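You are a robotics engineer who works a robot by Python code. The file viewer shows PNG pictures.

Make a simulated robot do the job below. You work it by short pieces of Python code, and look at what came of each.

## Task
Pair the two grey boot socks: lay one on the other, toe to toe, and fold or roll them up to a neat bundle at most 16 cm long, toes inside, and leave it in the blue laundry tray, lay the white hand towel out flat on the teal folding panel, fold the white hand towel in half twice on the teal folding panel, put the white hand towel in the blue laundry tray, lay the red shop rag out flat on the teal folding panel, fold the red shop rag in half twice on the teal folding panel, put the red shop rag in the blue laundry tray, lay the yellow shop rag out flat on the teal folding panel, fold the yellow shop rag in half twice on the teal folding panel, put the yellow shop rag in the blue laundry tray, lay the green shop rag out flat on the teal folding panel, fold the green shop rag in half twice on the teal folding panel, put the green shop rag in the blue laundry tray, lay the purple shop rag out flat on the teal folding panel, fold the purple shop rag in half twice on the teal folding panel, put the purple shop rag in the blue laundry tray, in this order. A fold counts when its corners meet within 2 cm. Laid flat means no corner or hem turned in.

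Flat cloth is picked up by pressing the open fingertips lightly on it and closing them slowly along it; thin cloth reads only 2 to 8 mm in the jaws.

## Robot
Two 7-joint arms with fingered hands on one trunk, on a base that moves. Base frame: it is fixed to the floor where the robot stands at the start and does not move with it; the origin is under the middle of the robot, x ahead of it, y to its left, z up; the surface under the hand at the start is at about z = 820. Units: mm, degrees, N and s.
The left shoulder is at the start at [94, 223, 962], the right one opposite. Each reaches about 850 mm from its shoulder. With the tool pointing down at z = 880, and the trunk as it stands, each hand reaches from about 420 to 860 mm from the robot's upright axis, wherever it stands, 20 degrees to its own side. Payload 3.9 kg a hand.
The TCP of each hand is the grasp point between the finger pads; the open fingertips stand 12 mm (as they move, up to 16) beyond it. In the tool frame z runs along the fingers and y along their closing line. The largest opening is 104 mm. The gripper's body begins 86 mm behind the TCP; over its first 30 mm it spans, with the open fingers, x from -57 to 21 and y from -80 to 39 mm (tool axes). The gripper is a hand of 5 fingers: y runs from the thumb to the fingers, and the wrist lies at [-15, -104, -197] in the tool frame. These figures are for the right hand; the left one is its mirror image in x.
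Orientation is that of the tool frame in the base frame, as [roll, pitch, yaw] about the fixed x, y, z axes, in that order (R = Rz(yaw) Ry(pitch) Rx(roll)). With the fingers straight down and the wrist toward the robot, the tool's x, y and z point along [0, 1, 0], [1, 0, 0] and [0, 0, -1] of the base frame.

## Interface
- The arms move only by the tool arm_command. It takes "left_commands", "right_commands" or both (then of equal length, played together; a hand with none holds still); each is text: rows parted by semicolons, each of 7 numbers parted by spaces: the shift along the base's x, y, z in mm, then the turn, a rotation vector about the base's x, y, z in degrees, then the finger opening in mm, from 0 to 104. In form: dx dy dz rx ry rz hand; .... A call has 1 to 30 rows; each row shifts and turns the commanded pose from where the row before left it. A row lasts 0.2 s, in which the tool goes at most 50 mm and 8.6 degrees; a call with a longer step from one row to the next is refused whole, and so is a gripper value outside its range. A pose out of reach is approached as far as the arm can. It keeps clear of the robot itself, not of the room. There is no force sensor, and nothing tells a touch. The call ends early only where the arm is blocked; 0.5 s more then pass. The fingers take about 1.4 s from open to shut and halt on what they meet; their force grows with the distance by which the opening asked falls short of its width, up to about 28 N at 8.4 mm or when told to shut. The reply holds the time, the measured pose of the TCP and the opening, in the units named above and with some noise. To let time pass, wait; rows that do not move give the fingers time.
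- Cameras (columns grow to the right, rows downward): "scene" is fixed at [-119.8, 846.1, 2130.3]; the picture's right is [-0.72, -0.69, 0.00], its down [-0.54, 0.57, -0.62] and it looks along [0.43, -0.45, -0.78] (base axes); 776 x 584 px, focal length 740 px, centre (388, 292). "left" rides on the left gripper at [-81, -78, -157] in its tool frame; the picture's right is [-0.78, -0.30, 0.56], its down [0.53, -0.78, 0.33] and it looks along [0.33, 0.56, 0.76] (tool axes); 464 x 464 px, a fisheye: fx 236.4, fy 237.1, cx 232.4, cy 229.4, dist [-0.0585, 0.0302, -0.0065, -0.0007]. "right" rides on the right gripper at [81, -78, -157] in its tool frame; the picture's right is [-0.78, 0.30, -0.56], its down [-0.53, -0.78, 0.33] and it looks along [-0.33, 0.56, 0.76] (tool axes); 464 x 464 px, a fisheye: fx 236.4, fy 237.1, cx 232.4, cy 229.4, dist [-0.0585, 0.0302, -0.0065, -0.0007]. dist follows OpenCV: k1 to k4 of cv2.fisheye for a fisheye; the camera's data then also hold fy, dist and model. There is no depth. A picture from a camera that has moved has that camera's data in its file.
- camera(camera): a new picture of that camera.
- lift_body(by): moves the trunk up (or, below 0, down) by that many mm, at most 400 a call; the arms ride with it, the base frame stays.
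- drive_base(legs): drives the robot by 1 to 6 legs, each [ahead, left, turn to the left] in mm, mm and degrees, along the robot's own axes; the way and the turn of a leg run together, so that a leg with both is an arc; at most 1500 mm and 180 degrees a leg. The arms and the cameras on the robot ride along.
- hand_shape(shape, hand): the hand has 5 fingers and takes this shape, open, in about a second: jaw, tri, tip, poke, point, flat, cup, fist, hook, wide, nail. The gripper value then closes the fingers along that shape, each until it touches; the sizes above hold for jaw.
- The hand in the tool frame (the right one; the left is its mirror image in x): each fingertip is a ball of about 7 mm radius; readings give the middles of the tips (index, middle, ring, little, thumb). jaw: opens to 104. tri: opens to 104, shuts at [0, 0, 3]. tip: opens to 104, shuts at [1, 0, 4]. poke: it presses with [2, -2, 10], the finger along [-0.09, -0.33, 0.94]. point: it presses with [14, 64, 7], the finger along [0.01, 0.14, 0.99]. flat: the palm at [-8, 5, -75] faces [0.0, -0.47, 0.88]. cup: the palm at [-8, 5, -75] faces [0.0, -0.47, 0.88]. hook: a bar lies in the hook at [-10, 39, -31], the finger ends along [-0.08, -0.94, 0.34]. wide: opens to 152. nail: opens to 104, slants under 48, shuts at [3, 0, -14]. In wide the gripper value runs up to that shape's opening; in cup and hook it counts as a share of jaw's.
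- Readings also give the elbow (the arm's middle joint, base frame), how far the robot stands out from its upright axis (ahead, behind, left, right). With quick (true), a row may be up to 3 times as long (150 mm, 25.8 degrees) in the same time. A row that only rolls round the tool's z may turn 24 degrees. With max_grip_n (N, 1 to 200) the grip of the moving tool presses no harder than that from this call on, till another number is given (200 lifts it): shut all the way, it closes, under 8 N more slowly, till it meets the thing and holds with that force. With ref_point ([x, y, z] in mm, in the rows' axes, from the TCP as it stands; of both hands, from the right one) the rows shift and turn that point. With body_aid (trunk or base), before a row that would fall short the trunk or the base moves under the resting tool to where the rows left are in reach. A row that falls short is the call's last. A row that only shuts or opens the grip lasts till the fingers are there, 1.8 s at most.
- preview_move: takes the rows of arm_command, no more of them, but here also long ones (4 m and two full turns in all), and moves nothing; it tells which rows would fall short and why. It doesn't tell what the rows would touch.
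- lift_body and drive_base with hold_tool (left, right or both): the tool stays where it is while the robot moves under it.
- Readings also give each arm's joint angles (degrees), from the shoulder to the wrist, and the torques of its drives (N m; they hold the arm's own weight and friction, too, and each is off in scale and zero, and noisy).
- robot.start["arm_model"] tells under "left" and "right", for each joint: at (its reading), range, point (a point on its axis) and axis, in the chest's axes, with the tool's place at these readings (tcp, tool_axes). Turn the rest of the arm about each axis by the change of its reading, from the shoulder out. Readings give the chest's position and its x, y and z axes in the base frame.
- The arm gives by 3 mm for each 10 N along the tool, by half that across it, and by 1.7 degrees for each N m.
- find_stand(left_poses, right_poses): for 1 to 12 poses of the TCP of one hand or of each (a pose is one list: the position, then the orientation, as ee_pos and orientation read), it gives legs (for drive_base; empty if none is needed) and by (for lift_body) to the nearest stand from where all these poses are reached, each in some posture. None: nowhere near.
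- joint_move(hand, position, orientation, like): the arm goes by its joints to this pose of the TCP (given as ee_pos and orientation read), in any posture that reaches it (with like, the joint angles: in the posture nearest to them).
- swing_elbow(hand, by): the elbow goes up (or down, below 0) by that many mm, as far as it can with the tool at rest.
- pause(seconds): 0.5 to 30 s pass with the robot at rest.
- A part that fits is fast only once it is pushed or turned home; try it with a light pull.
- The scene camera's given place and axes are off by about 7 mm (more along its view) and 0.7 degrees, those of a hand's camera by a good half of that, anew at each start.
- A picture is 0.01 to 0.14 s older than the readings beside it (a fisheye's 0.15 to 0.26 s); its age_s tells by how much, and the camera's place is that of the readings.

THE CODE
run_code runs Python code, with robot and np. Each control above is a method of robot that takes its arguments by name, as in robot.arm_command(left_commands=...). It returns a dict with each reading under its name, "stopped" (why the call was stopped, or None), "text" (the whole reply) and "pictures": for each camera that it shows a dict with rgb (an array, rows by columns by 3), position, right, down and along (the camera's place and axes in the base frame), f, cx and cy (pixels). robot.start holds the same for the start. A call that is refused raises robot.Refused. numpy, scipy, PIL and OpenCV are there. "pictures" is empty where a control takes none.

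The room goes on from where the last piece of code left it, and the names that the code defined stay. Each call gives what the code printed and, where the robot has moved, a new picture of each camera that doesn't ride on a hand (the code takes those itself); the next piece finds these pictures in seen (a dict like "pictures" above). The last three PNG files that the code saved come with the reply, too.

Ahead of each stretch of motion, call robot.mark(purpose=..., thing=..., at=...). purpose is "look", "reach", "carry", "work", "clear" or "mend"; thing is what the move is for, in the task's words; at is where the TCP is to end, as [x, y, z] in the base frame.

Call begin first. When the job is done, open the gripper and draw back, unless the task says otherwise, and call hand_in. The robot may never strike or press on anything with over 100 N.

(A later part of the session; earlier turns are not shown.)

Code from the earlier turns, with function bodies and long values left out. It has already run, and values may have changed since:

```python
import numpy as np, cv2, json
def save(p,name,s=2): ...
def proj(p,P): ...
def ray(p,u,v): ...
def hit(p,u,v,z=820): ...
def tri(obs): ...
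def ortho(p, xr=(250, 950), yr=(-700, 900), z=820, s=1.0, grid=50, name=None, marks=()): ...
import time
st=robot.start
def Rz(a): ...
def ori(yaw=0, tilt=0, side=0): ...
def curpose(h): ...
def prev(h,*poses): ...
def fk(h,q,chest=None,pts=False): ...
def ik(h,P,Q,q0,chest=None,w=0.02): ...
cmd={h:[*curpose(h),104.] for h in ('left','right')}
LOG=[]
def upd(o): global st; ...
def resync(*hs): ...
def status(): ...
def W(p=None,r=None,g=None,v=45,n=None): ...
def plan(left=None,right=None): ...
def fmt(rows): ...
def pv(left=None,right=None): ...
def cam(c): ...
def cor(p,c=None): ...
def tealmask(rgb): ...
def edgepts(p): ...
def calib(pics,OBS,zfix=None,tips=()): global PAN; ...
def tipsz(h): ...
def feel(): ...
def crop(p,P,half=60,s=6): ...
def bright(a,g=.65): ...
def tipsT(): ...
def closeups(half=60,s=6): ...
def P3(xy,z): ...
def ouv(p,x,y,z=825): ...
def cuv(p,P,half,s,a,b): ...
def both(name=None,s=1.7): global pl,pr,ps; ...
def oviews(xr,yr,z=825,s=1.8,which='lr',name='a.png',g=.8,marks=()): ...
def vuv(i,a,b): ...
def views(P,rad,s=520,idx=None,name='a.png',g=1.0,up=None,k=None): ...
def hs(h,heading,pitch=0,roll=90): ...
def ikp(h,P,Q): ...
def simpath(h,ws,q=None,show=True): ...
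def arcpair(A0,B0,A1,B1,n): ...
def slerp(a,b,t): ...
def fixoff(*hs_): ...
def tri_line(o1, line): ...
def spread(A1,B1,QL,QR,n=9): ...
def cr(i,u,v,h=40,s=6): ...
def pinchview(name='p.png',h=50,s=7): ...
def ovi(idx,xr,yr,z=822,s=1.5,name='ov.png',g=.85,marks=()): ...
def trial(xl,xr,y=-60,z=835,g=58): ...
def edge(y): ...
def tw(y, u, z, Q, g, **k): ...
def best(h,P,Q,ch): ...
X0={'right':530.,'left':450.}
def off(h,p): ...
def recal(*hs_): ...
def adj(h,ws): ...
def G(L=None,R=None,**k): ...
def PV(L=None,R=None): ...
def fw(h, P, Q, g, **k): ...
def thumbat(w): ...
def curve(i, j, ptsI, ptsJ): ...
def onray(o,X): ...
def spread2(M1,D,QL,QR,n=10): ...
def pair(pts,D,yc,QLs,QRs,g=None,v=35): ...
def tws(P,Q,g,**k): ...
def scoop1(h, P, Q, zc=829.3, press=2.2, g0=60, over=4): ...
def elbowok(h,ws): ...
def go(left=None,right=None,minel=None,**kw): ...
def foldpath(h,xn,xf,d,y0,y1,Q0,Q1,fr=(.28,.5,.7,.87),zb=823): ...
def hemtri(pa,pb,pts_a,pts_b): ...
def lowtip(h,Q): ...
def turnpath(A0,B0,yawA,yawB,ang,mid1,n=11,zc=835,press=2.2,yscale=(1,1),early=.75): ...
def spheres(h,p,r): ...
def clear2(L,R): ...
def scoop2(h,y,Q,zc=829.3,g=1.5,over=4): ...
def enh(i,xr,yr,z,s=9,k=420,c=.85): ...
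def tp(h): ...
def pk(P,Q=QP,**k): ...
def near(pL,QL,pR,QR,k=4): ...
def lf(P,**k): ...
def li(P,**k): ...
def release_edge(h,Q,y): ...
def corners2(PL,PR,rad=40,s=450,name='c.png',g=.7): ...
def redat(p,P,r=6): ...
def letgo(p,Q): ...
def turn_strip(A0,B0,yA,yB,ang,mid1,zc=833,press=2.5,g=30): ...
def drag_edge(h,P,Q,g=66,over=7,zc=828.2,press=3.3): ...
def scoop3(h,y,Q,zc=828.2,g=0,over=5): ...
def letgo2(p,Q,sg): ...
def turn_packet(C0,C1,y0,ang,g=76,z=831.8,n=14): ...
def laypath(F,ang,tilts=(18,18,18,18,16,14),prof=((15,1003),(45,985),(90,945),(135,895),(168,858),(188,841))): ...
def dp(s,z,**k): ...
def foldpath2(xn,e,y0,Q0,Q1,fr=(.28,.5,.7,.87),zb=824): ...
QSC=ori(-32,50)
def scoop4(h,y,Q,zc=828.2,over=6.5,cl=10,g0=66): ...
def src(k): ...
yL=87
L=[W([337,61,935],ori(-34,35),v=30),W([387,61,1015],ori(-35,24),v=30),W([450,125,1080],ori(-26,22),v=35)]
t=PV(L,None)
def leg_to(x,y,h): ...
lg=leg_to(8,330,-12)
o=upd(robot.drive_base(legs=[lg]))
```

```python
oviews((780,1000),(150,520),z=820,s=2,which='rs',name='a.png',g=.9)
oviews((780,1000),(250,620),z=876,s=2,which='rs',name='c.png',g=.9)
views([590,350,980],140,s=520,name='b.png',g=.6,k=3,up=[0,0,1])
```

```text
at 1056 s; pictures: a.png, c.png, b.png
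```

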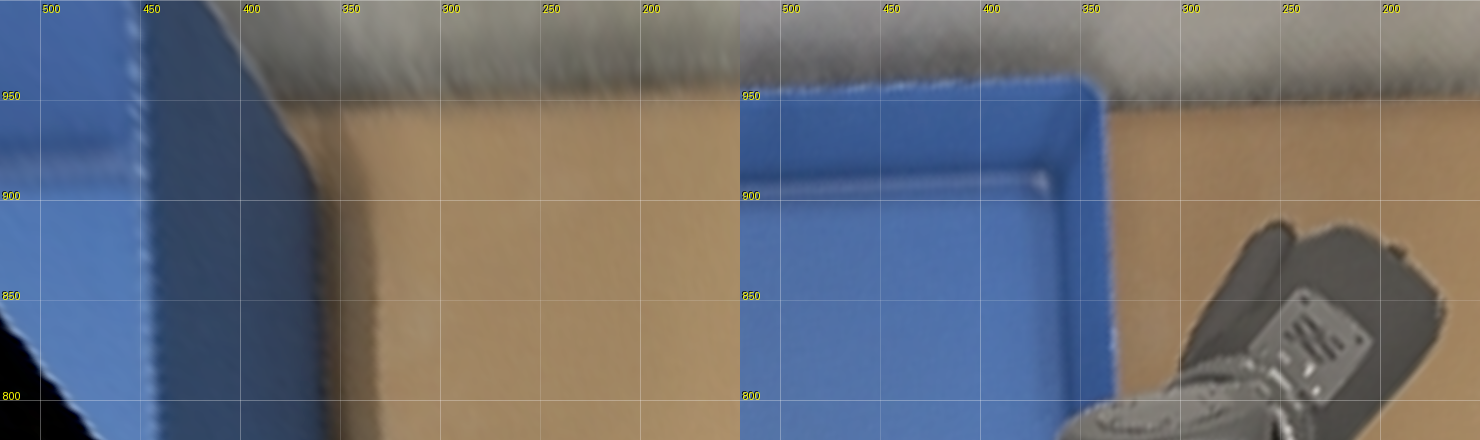

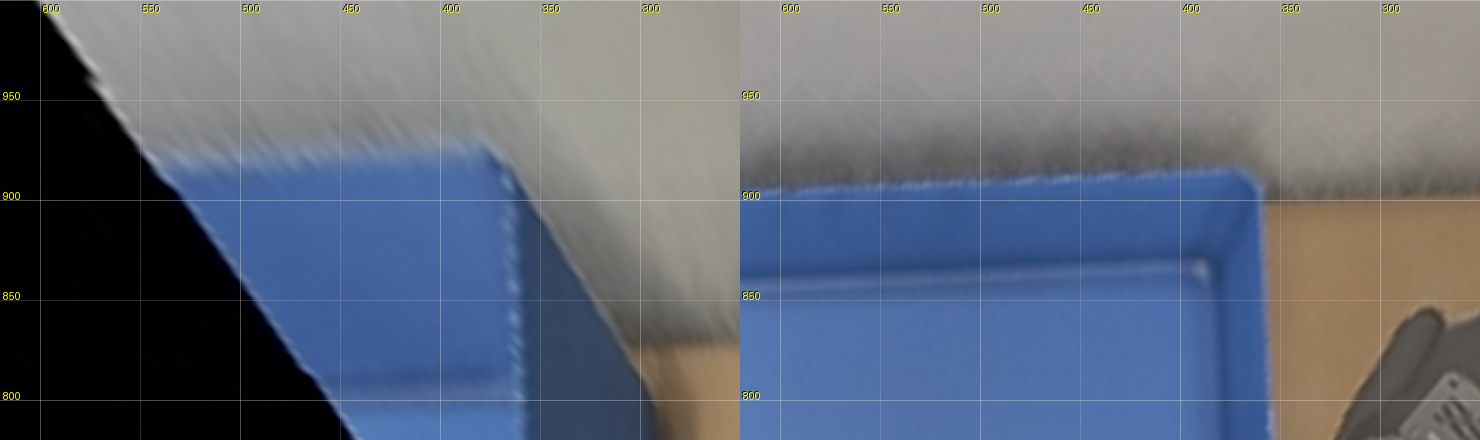

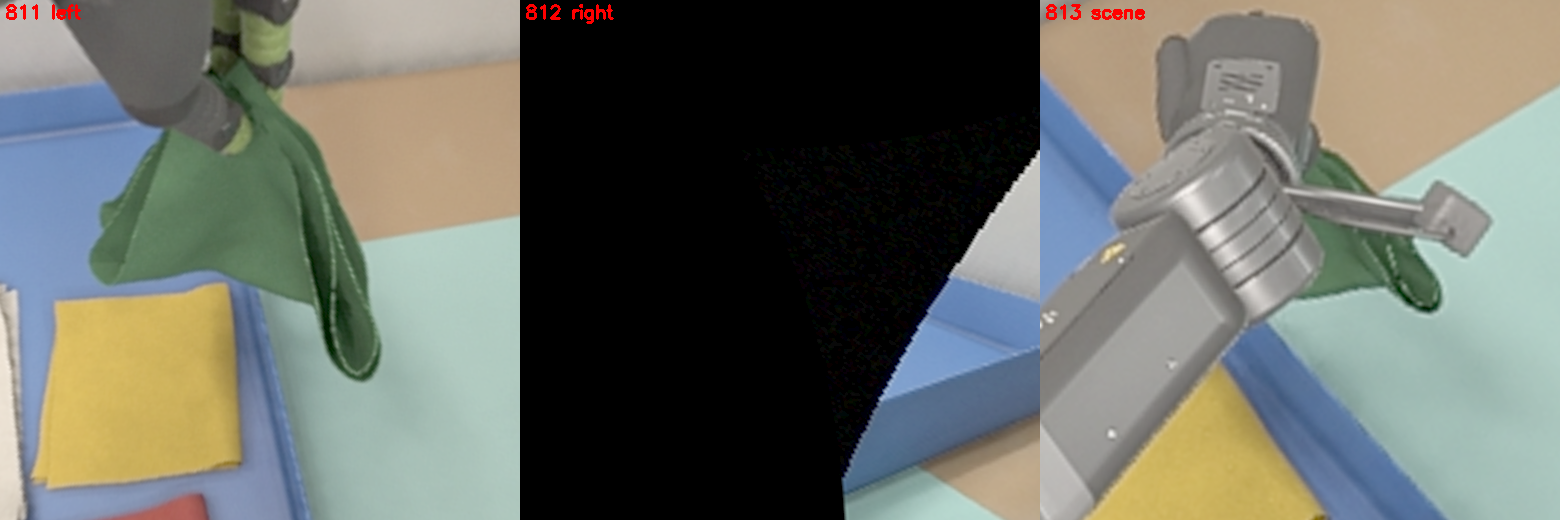

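```python
E=np.array([723,503.]);H0=np.array([860,430.]);d=(H0-E)/np.linalg.norm(H0-E)
L=[W([835,428,1078],ori(-33,21),v=36),W([*H0,1040],ori(-32,20),v=20)]
t=PV(L,None);print(t);assert t=='every row is in reach'
G(L,None,quiet=True);time.sleep(.5);both('b.png')
views([850,420,940],130,s=520,name='a.png',g=.6,k=3,up=[0,0,1])
```

```text
left maxerr 16 min elbow z 1165 min wrist z 1185 q [97, 14, -92, 7, 124, -41, -40] elbow [404.0, 536.0, 1165.0] wrist [706.0, 527.0, 1185.0]
left hand would fall short: row 9, 10, 11 (row 9: the arm is stretched; short by 10.0 mm and 0.0 degrees; the last pose is in reach with the trunk moved by -150.0 mm; with body_aid the robot looks for a place from which the rows are in reach)
Traceback (most recent call last):
  File "code399", line 4, in <module>
    t=PV(L,None);print(t);assert t=='every row is in reach'
                                 ^^^^^^^^^^^^^^^^^^^^^^^^^^
AssertionError
at 1058 s; pictures: scene
```

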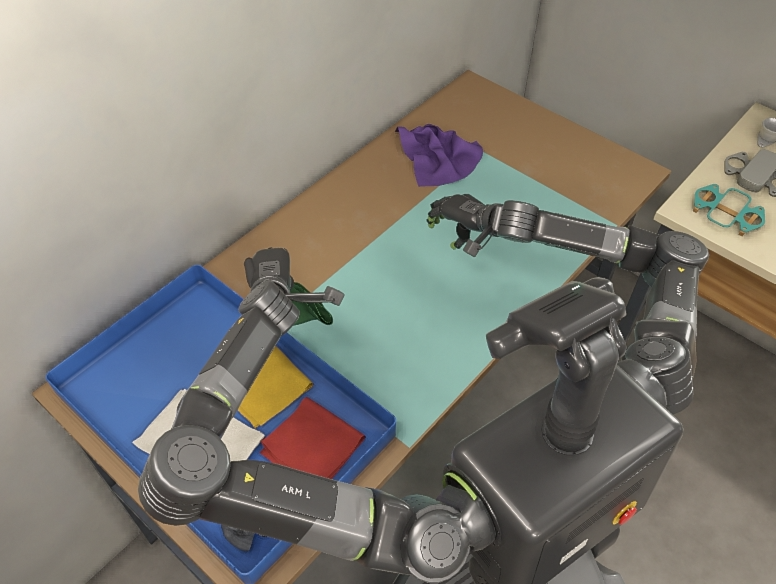

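```python
for tl in (28,32,36):
    L=[W([835,428,1078],ori(-32,tl-2),v=36),W([*H0,1040],ori(-31,tl),v=20)]
    L2=[W([*(E+d*r),z],ori(-32,t),v=26) for r,z,t in [(148,1000,tl),(125,975,tl-3),(90,940,tl-8),(50,895,20)]]+[W([*(E+[22,-6]),870],ori(-35,16),v=18),W([*(E+[4,6]),846],ori(-36,13),v=14)]
    t=PV(L+L2,None);print(tl,t)
    if t=='every row is in reach': break
assert t=='every row is in reach'
G(L,None,quiet=True);time.sleep(.5);both('b.png')
views([850,420,940],130,s=520,name='a.png',g=.6,k=3,up=[0,0,1])
```

```text
left maxerr 2 min elbow z 1114 min wrist z 1016 q [88, 47, -105, 63, 114, -22, -23] elbow [354.0, 719.0, 1114.0] wrist [618.0, 607.0, 1016.0]
28 every row is in reach
at 1065 s; pictures: scene, b.png, a.png
```

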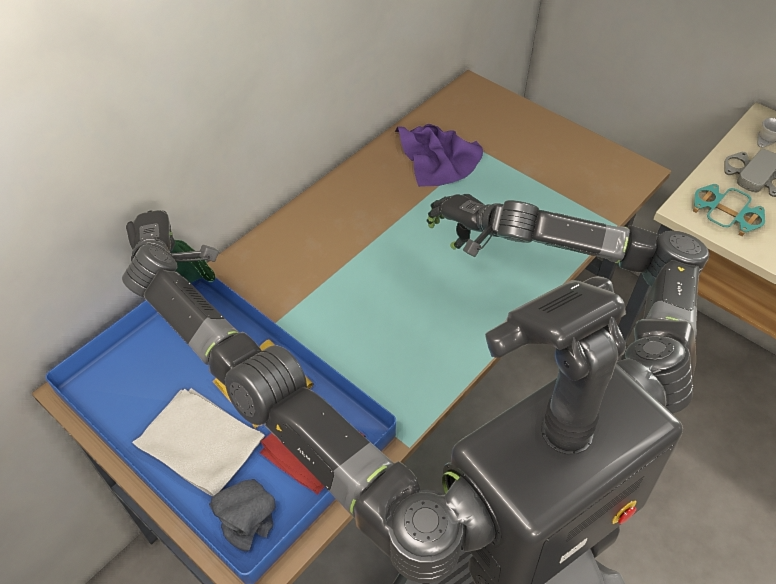

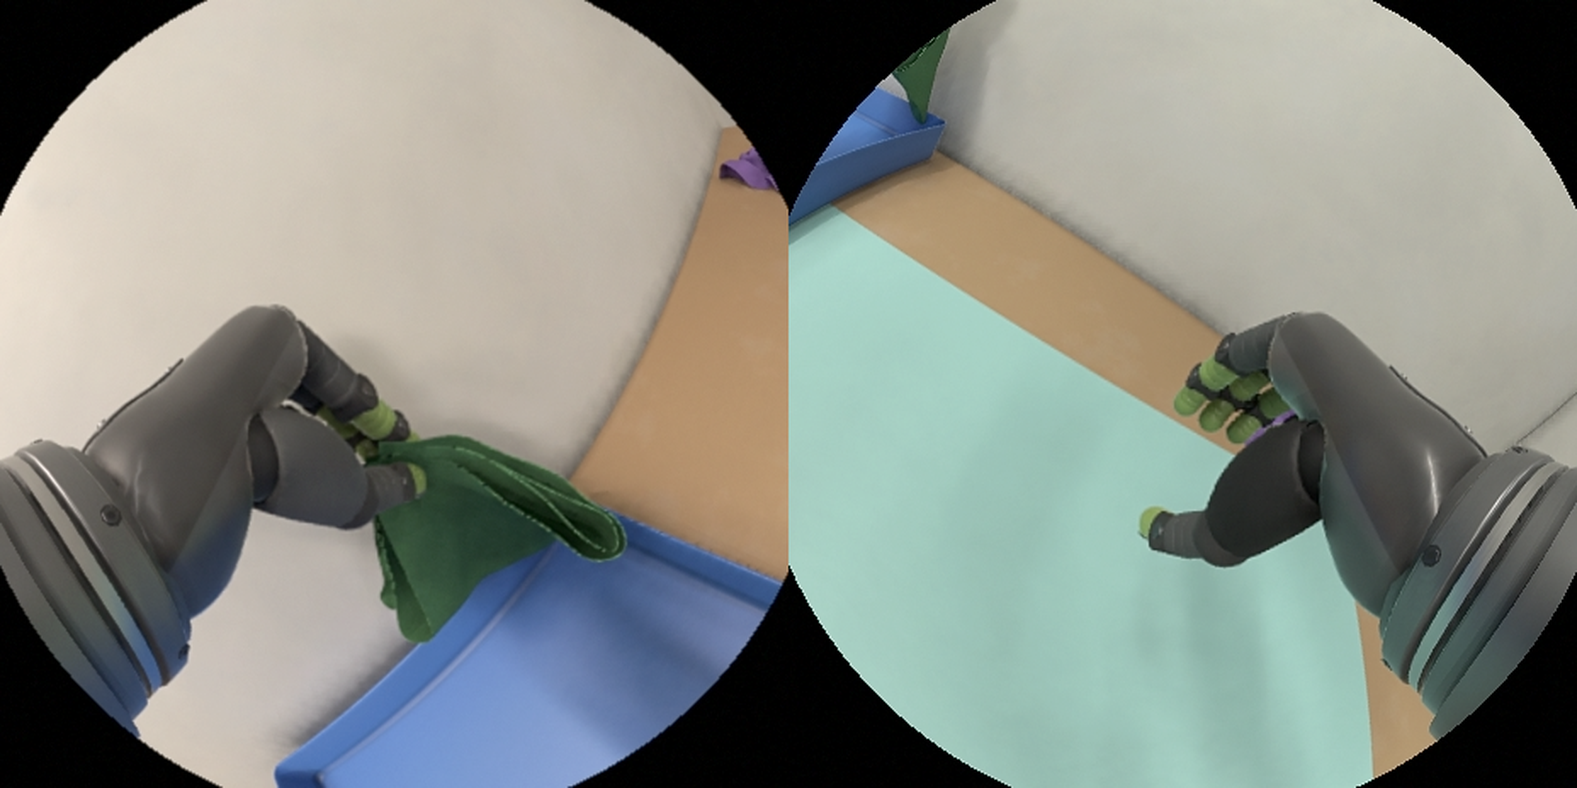

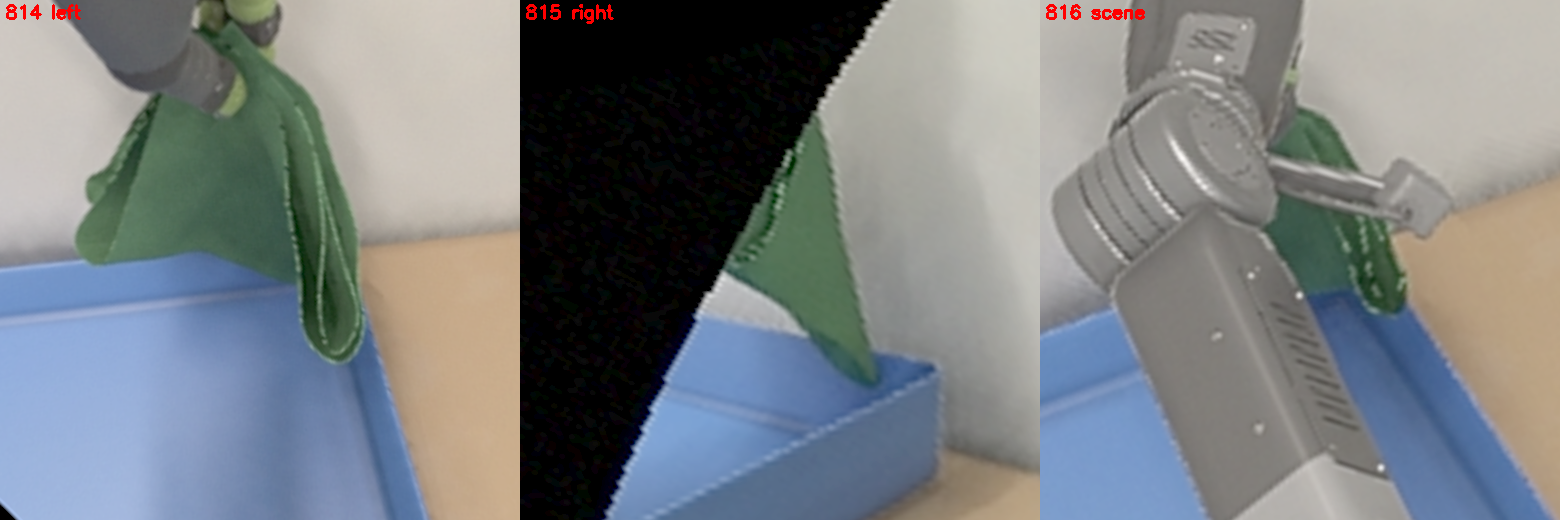

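```python
print('wing R',tri([vuv(814,338,361),vuv(816,1388,314)]),tri([vuv(814,338,361),vuv(815,733,268)]))
print('tip',tri([vuv(814,315,295),vuv(815,875,384)]),tri([vuv(814,300,285),vuv(815,875,384)]),tri([vuv(814,330,305),vuv(815,875,384)]))
```

```text
wing R (array([787.8, 396.4, 953.6]), [3.1, 3.1]) (array([787. , 393.5, 951.3]), [0.5, 0.5])
tip (array([871. , 380.2, 875.3]), [4.8, 4.8]) (array([882.2, 388. , 870.7]), [4.7, 4.7]) (array([860.5, 372.9, 879.6]), [4.9, 4.9])
at 1065 s; pictures: none, as the robot has not moved
```

```python
E=np.array([723,508.])
L=[W([*(E+d*r),z],ori(-32,t),v=26) for r,z,t in [(146,1000,27),(123,975,24),(89,940,20),(50,895,18)]]
t=PV(L,None);print(t);assert t=='every row is in reach'
G(L,None,quiet=True);both('b.png')
oviews((650,920),(340,620),z=828,s=2.4,which='ls',name='a.png',g=.6)
```

```text
left maxerr 0 min elbow z 977 min wrist z 1052 q [56, 25, -14, 58, 49, -57, -26] elbow [348.0, 622.0, 977.0] wrist [639.0, 582.0, 1052.0]
every row is in reach
at 1067 s; pictures: scene, b.png, a.png
```

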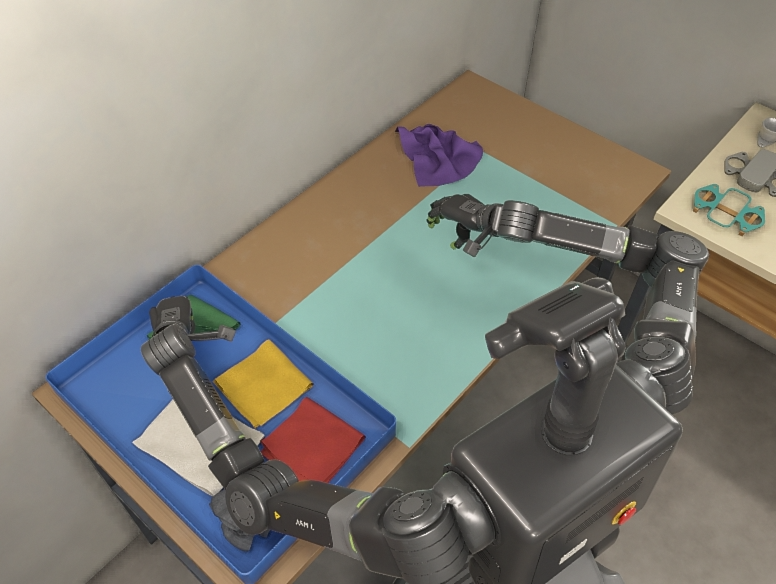

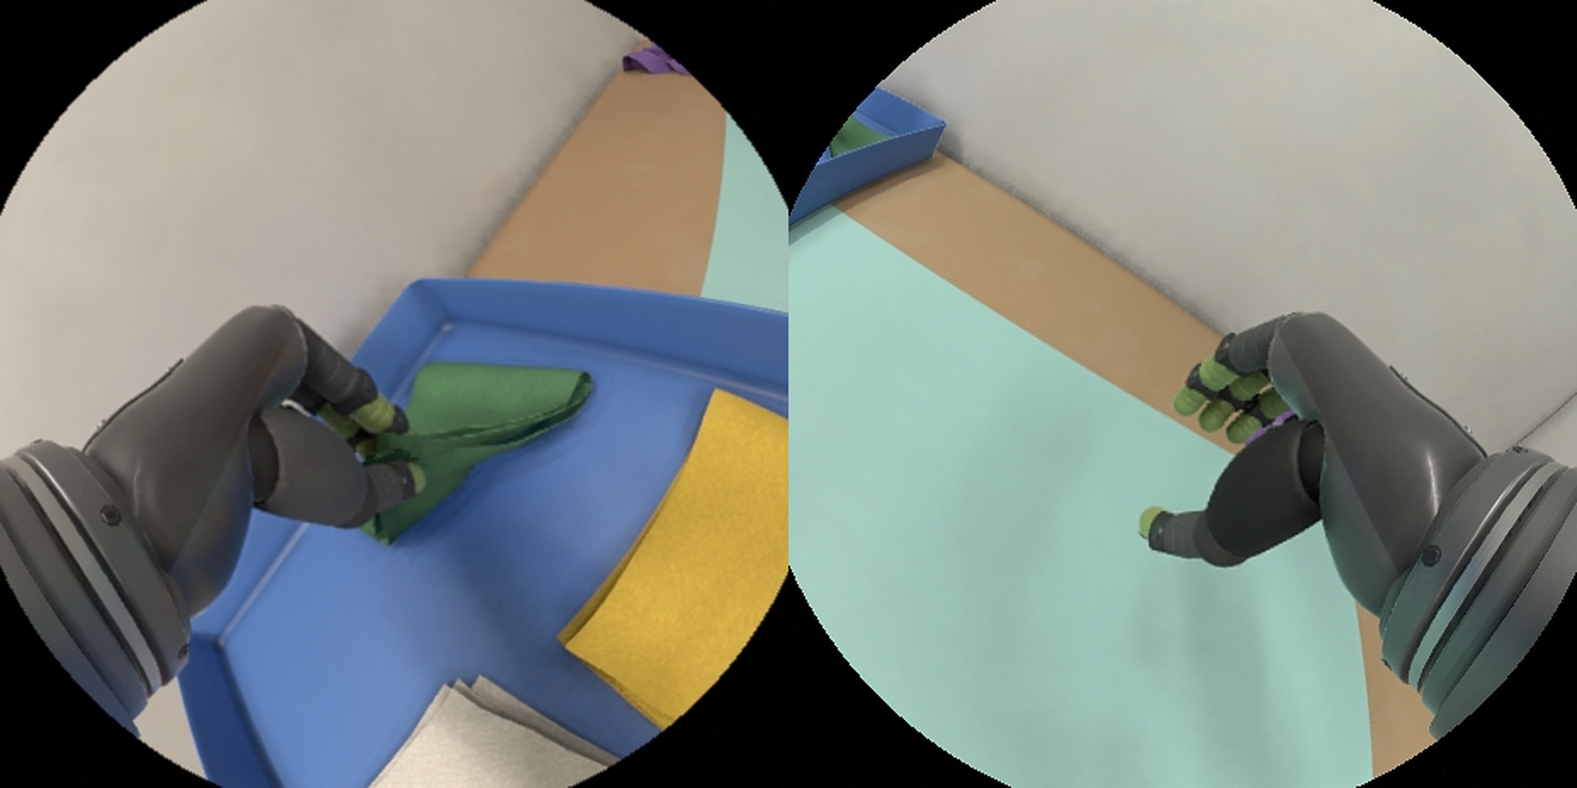

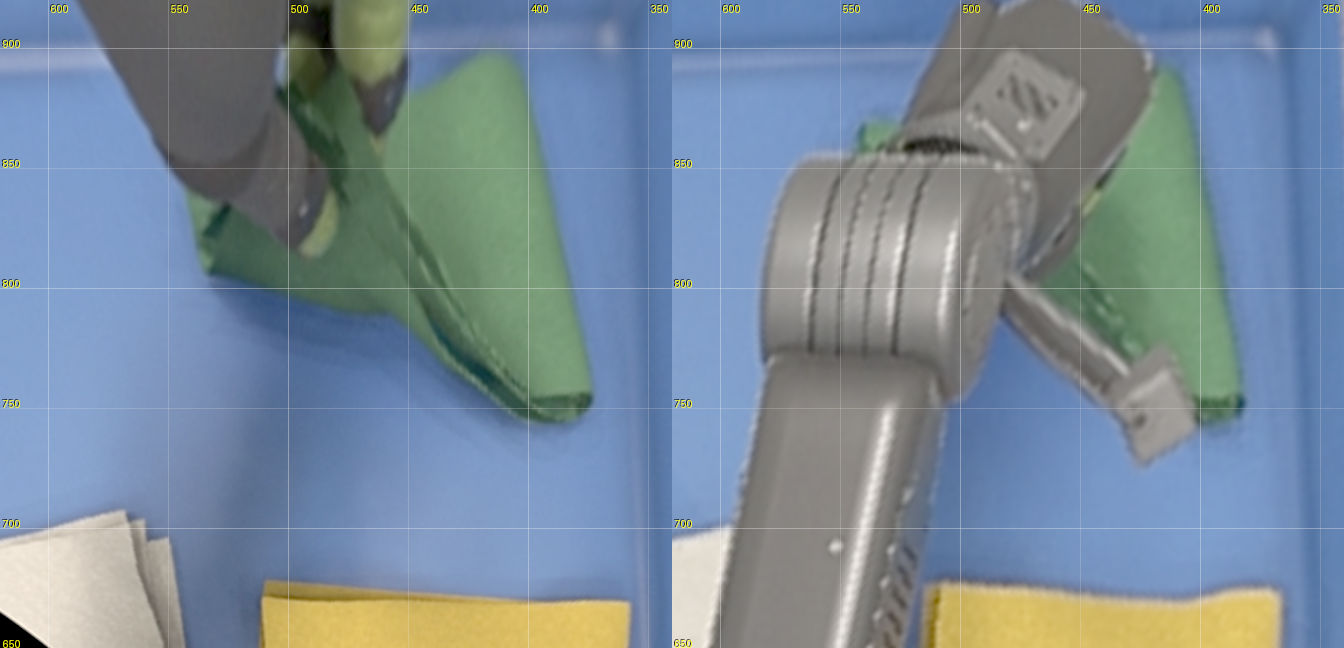

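```python
status()
L=[W([751,499,870],ori(-35,16),v=18),W([733,511,846],ori(-36,13),v=14)]
t=PV(L,None);print(t)
```

```text
left [765.5 481.5 898.2] err [-1.6 -3.   1.5] ang 0.1 gap 0.1 elbow [346.0, 624.0, 975.0] q [56, 25, -14, 59, 49, -57, -24]
right [529.7 -32.5 950.5] err [-2.1  0.   1.4] ang 0.2 gap 49.0 elbow [96.0, -190.0, 1066.0] q [67, 58, -64, 107, 41, -52, 46]
left maxerr 0 min elbow z 959 min wrist z 1016 q [50, 28, -14, 60, 54, -60, -31] elbow [328.0, 646.0, 959.0] wrist [624.0, 609.0, 1016.0]
every row is in reach
at 1067 s; pictures: scene
```

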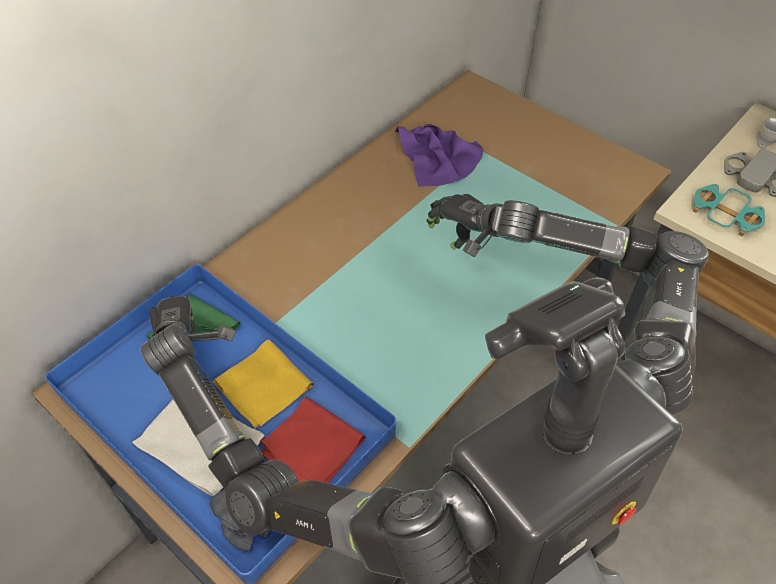

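```python
o=upd(robot.swing_elbow(hand='left',by=90));print(o['stopped'],st['left_elbow']);status()
t=PV(L,None);print(t);assert t=='every row is in reach'
G(L,None,quiet=True);both('b.png');status()
oviews((650,920),(340,620),z=828,s=2.4,which='ls',name='a.png',g=.6)
```

```text
None [358.6, 695.4, 1061.8]
left [765.7 481.5 898. ] err [-1.4 -3.   1.3] ang 0.4 gap 0.1 elbow [359.0, 695.0, 1062.0] q [73, 42, -67, 59, 81, -35, -11]
right [529.9 -32.5 950.5] err [-1.9  0.   1.4] ang 0.2 gap 49.0 elbow [101.0, -189.0, 1068.0] q [67, 58, -64, 106, 40, -52, 46]
left maxerr 0 min elbow z 1047 min wrist z 1016 q [68, 45, -66, 60, 88, -37, -20] elbow [341.0, 714.0, 1047.0] wrist [624.0, 609.0, 1016.0]
every row is in reach
left [731.8 509.9 846.3] err [-1.2 -1.1 -1. ] ang 0.5 gap 0.1 elbow [337.0, 716.0, 1046.0] q [67, 46, -65, 62, 86, -36, -19]
right [529.6 -32.3 950.6] err [-2.2  0.2  1.5] ang 0.2 gap 49.0 elbow [101.0, -189.0, 1068.0] q [67, 58, -64, 106, 40, -52, 46]
at 1071 s; pictures: scene, b.png, a.png
```

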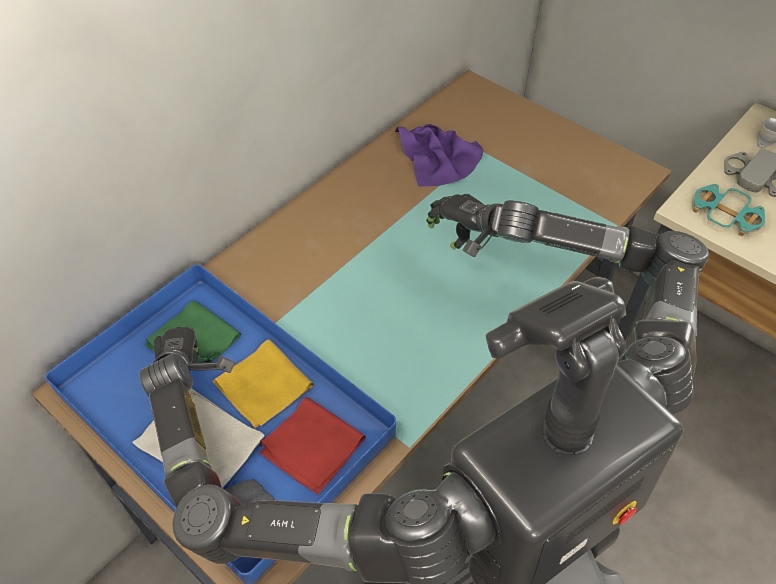

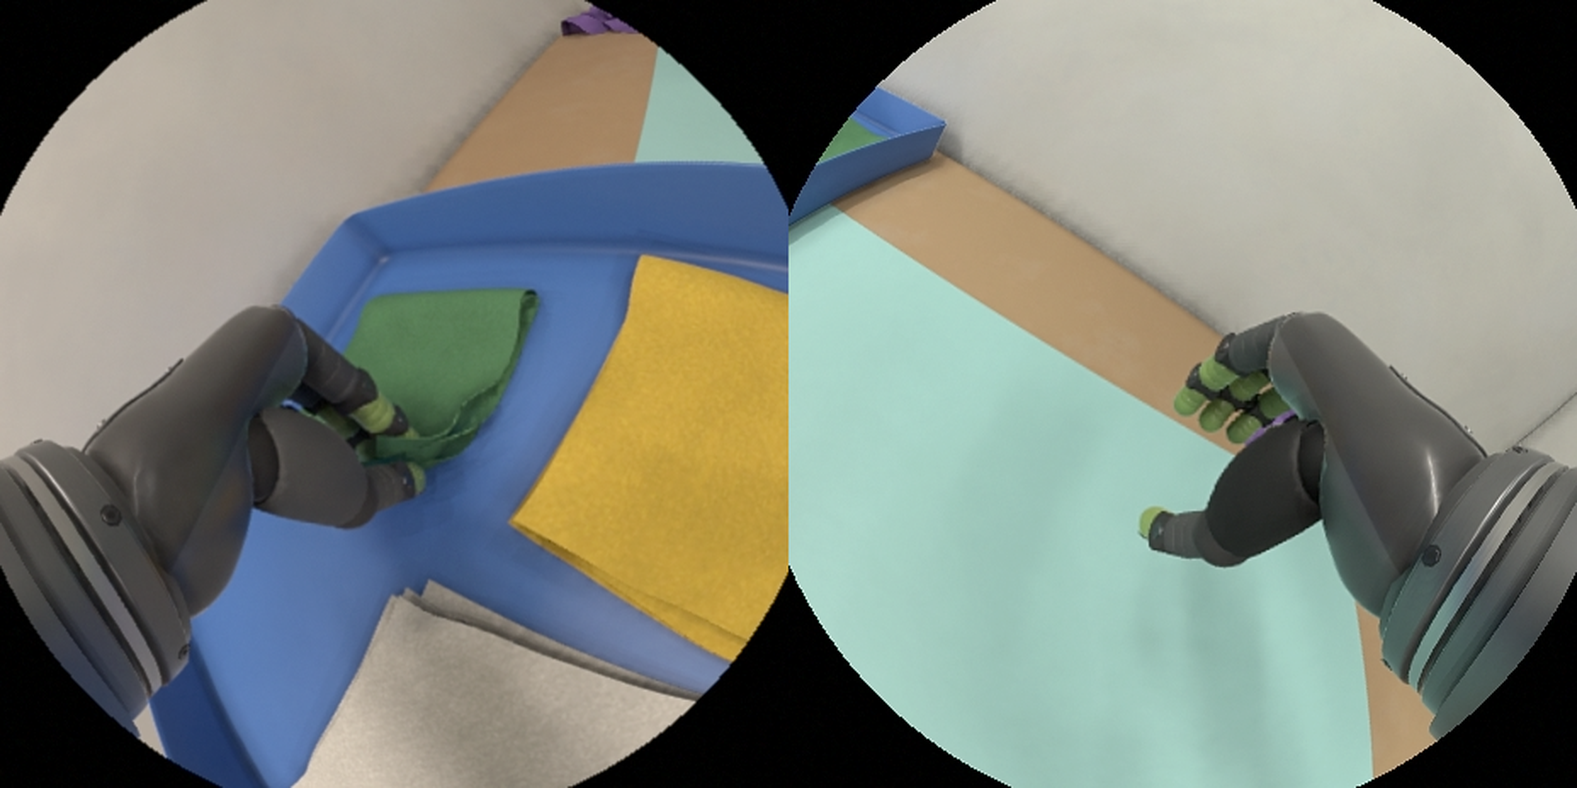

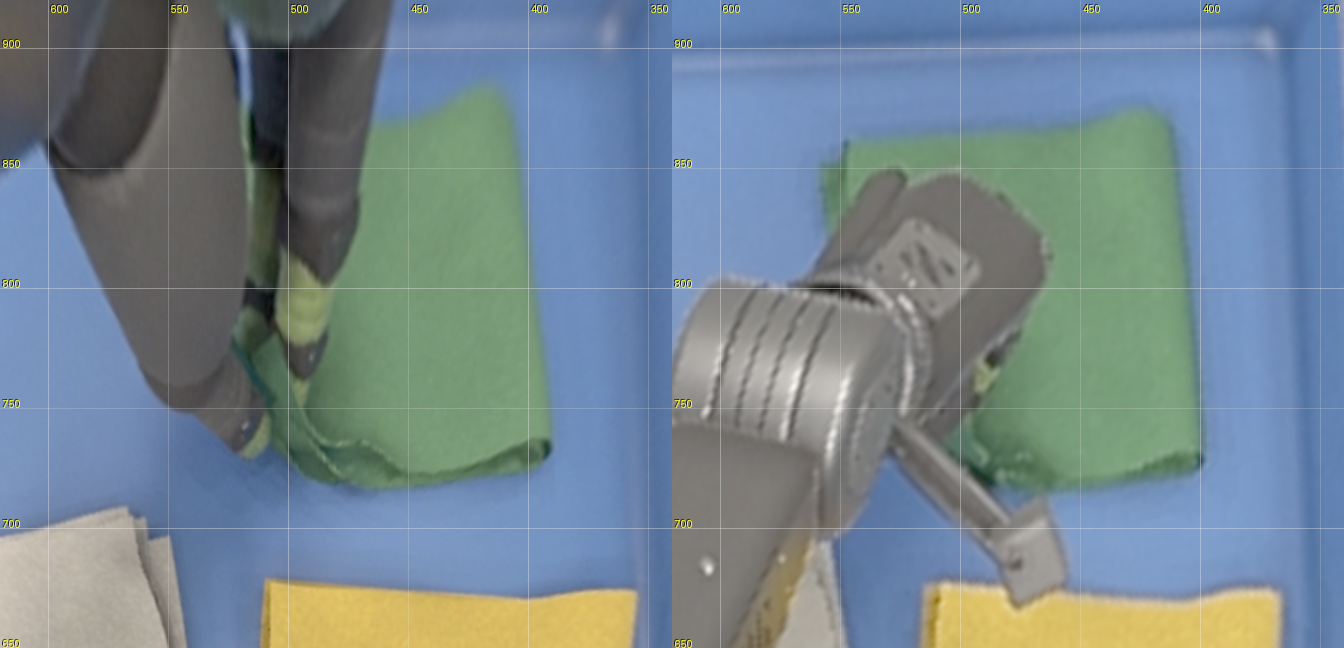

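```python
robot.mark(purpose='clear',thing='green shop rag',at=[740,450,940])
Q=cmd['left'][1];F=tp('left')+Q.apply([2.5,7,3.6])+[0,0,-3]
L=[fw('left',F,Q,0,n=1),fw('left',F+[0,0,4],Q,16,n=2),fw('left',F+[0,0,22],Q,26,n=2),W([735,450,940],ori(-33,12),40,n=3)]
t=PV(L,None);print(t);assert t=='every row is in reach'
G(L,None,quiet=True);recal();both('b.png')
oviews((650,920),(340,620),z=828,s=2.4,which='ls',name='a.png',g=.6)
corners2([708,545,830],[855,552,830],rad=30,g=.55)
```

```text
left maxerr 0 min elbow z 1044 min wrist z 1013 q [78, 42, -68, 67, 74, -47, 2] elbow [363.0, 694.0, 1085.0] wrist [623.0, 541.0, 1113.0]
every row is in reach
at 1073 s; pictures: scene, b.png, a.png, c.png
```

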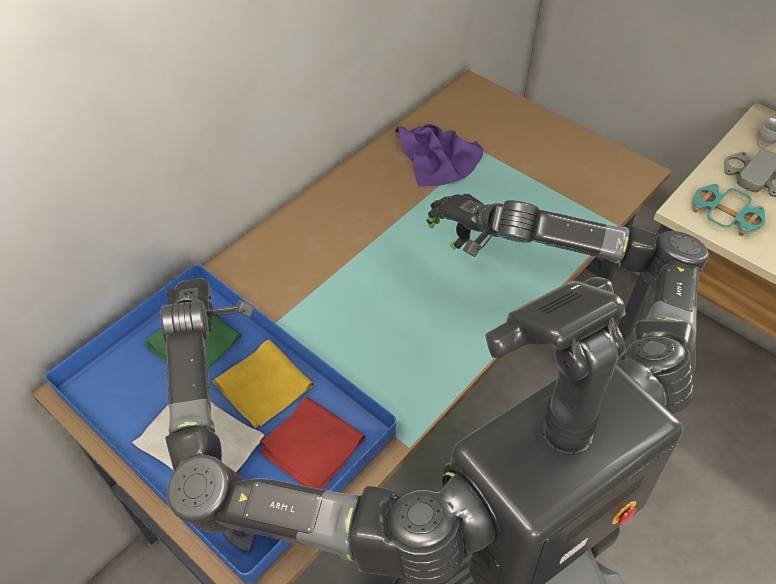

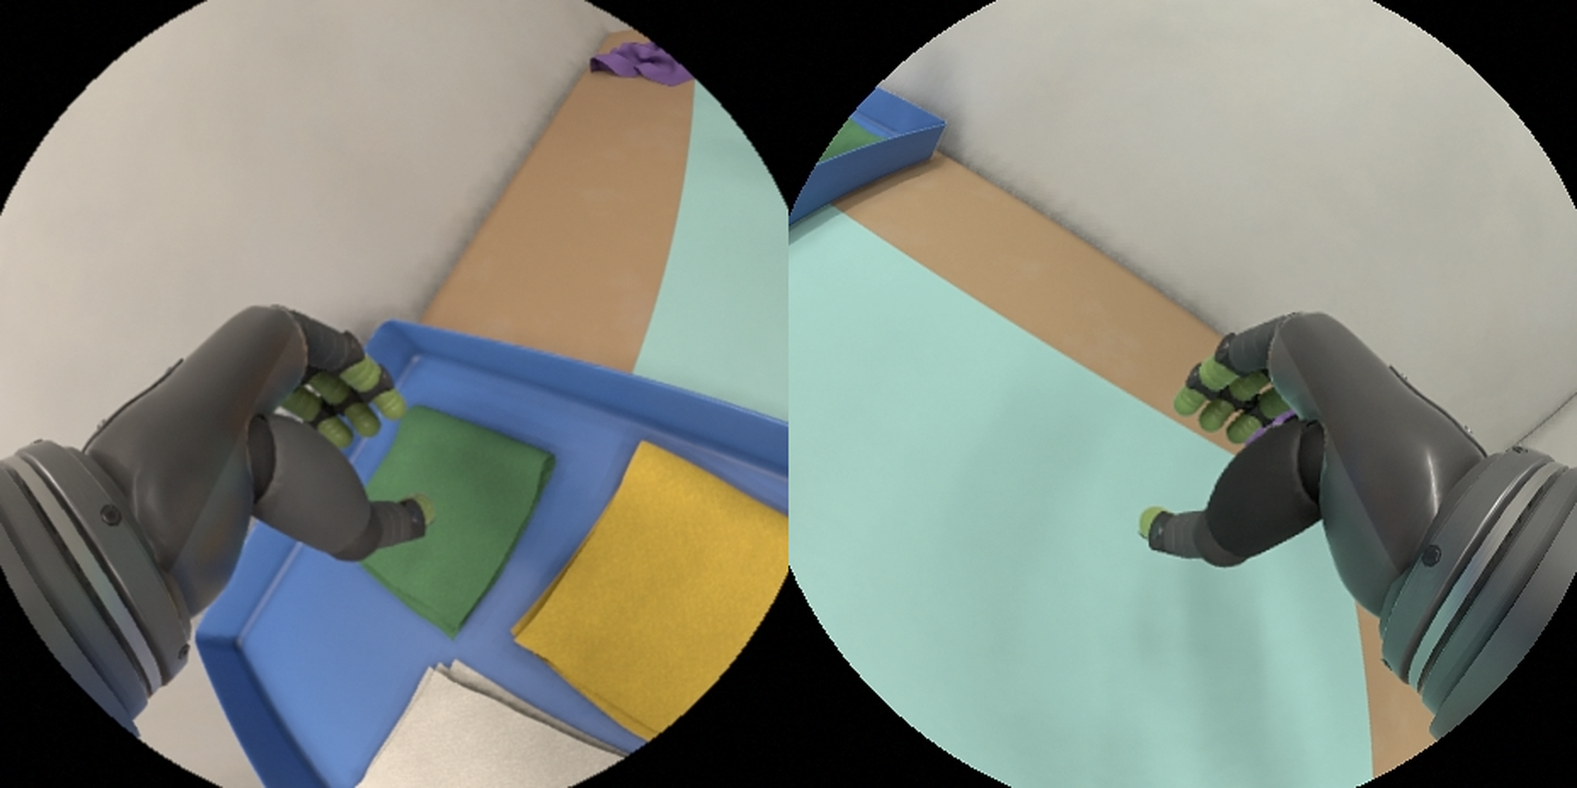

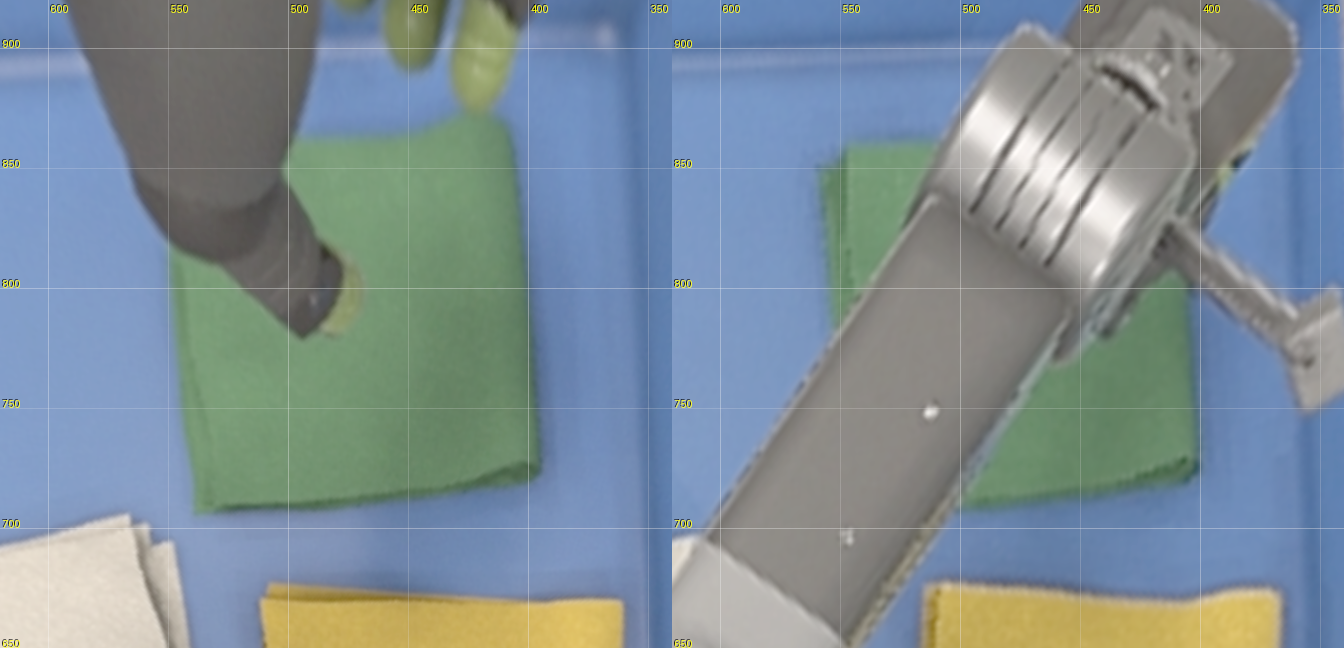

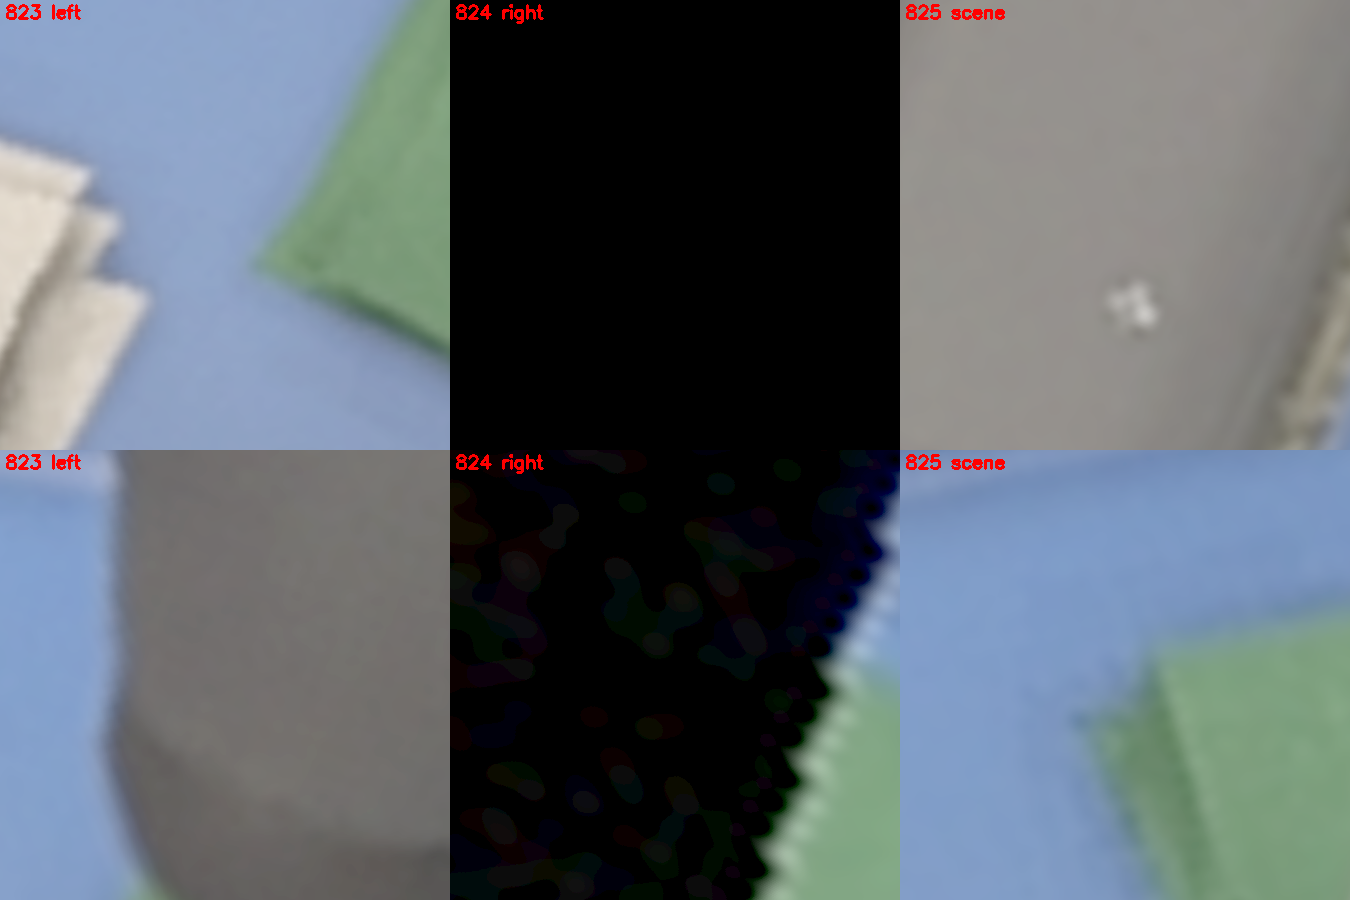

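```python
views([698,558,829],25,s=520,name='a.png',g=1.5,k=3,idx=[811,817,820,823,804,789])
print([(i,LOG[i]['name'],np.round(LOG[i]['position'])) for i in (811,817,820,823)])
```

```text
[(811, 'left', array([ 437.,  372., 1196.])), (817, 'left', array([ 619.,  479., 1023.])), (820, 'left', array([593., 510., 980.])), (823, 'left', array([ 597.,  443., 1078.]))]
at 1073 s; pictures: a.png
```

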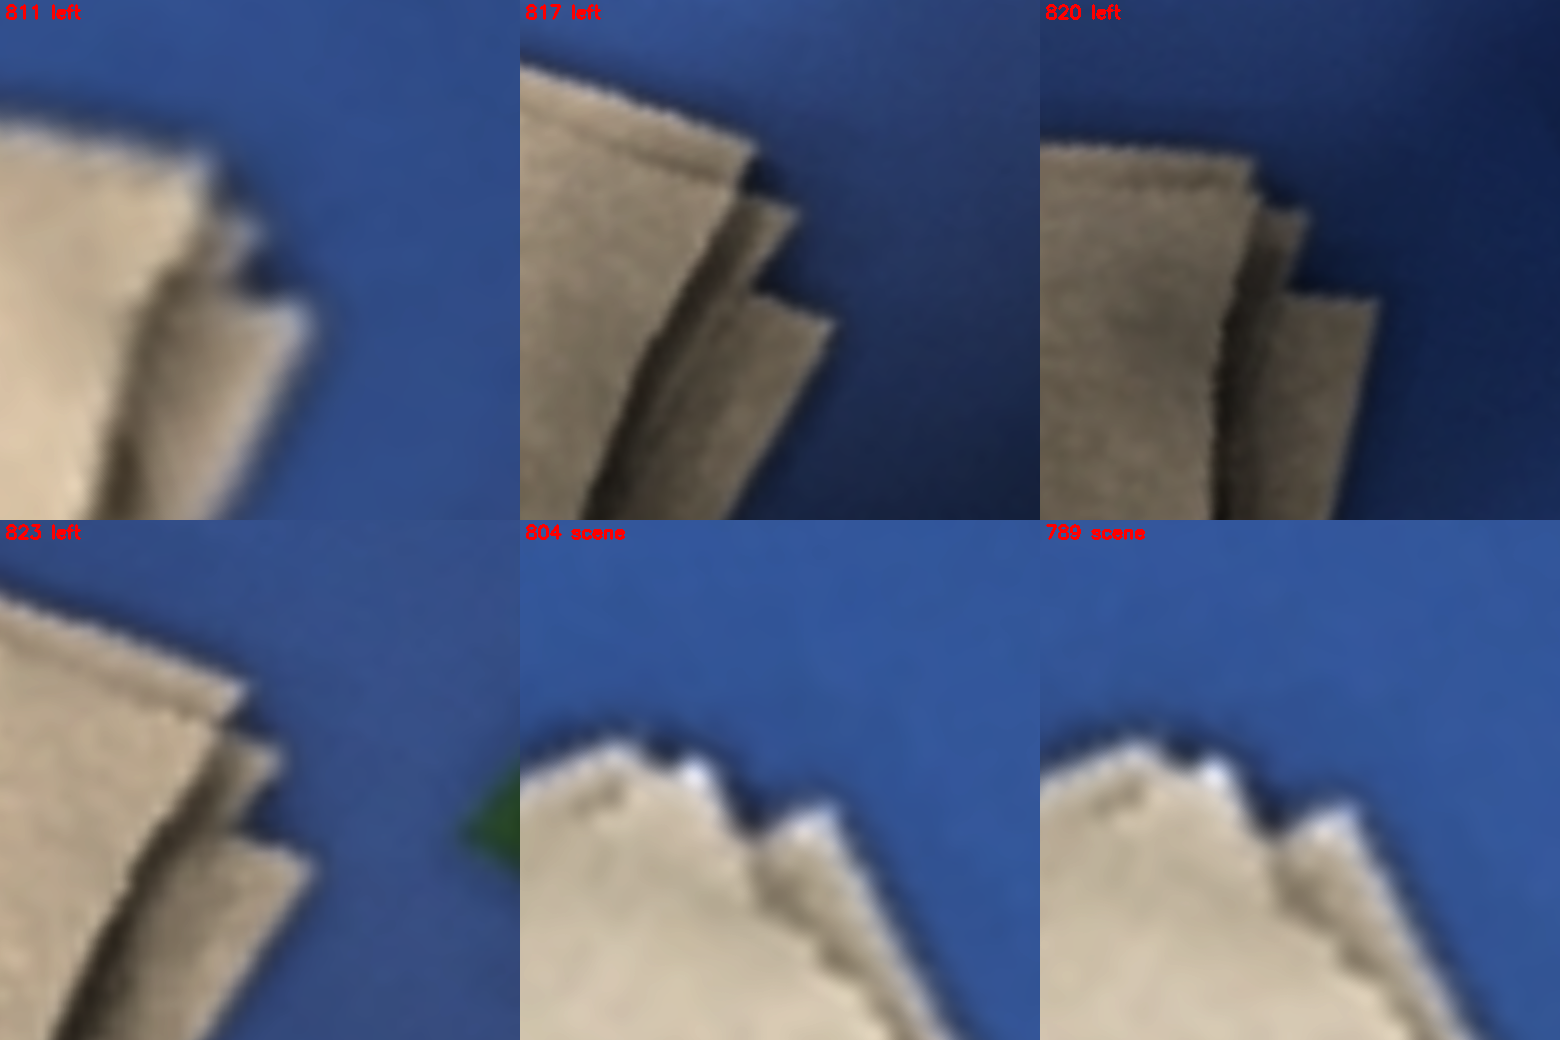

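```python
T1=tri([vuv(817,742,192),vuv(820,1261,196),vuv(823,222,726)])
T2=tri([vuv(811,215,150),vuv(817,759,146),vuv(820,1255,160),vuv(823,251,684),vuv(804,622,738)])
T3=tri([vuv(811,262,215),vuv(817,802,208),vuv(820,1311,210),vuv(823,284,750),vuv(804,703,756)])
T4=tri([vuv(811,318,303),vuv(817,839,320),vuv(820,1381,299),vuv(823,320,862),vuv(804,833,800)])
for T in (T1,T2,T3,T4): print(T)
Ts=[T[0] for T in (T1,T2,T3,T4)]
print(np.round([[np.linalg.norm(a-b) for b in Ts] for a in Ts],1))
print(np.round([[np.linalg.norm((a-b)[:2]) for b in Ts] for a in Ts],1))
```

```text
(array([697.7, 561.2, 837.9]), [0.8, 0.1, 0.9])
(array([709.3, 569.3, 825. ]), [2.0, 0.5, 1.9, 2.1, 1.3])
(array([706.1, 562. , 823.4]), [1.4, 0.1, 2.0, 2.0, 1.1])
(array([698.2, 551.3, 823.8]), [1.5, 0.2, 1.6, 2.0, 1.2])
[[ 0.  19.1 16.8 17.2]
 [19.1  0.   8.1 21.2]
 [16.8  8.1  0.  13.3]
 [17.2 21.2 13.3  0. ]]
[[ 0.  14.1  8.4  9.9]
 [14.1  0.   8.  21.1]
 [ 8.4  8.   0.  13.3]
 [ 9.9 21.1 13.3  0. ]]
at 1073 s; pictures: none, as the robot has not moved
```

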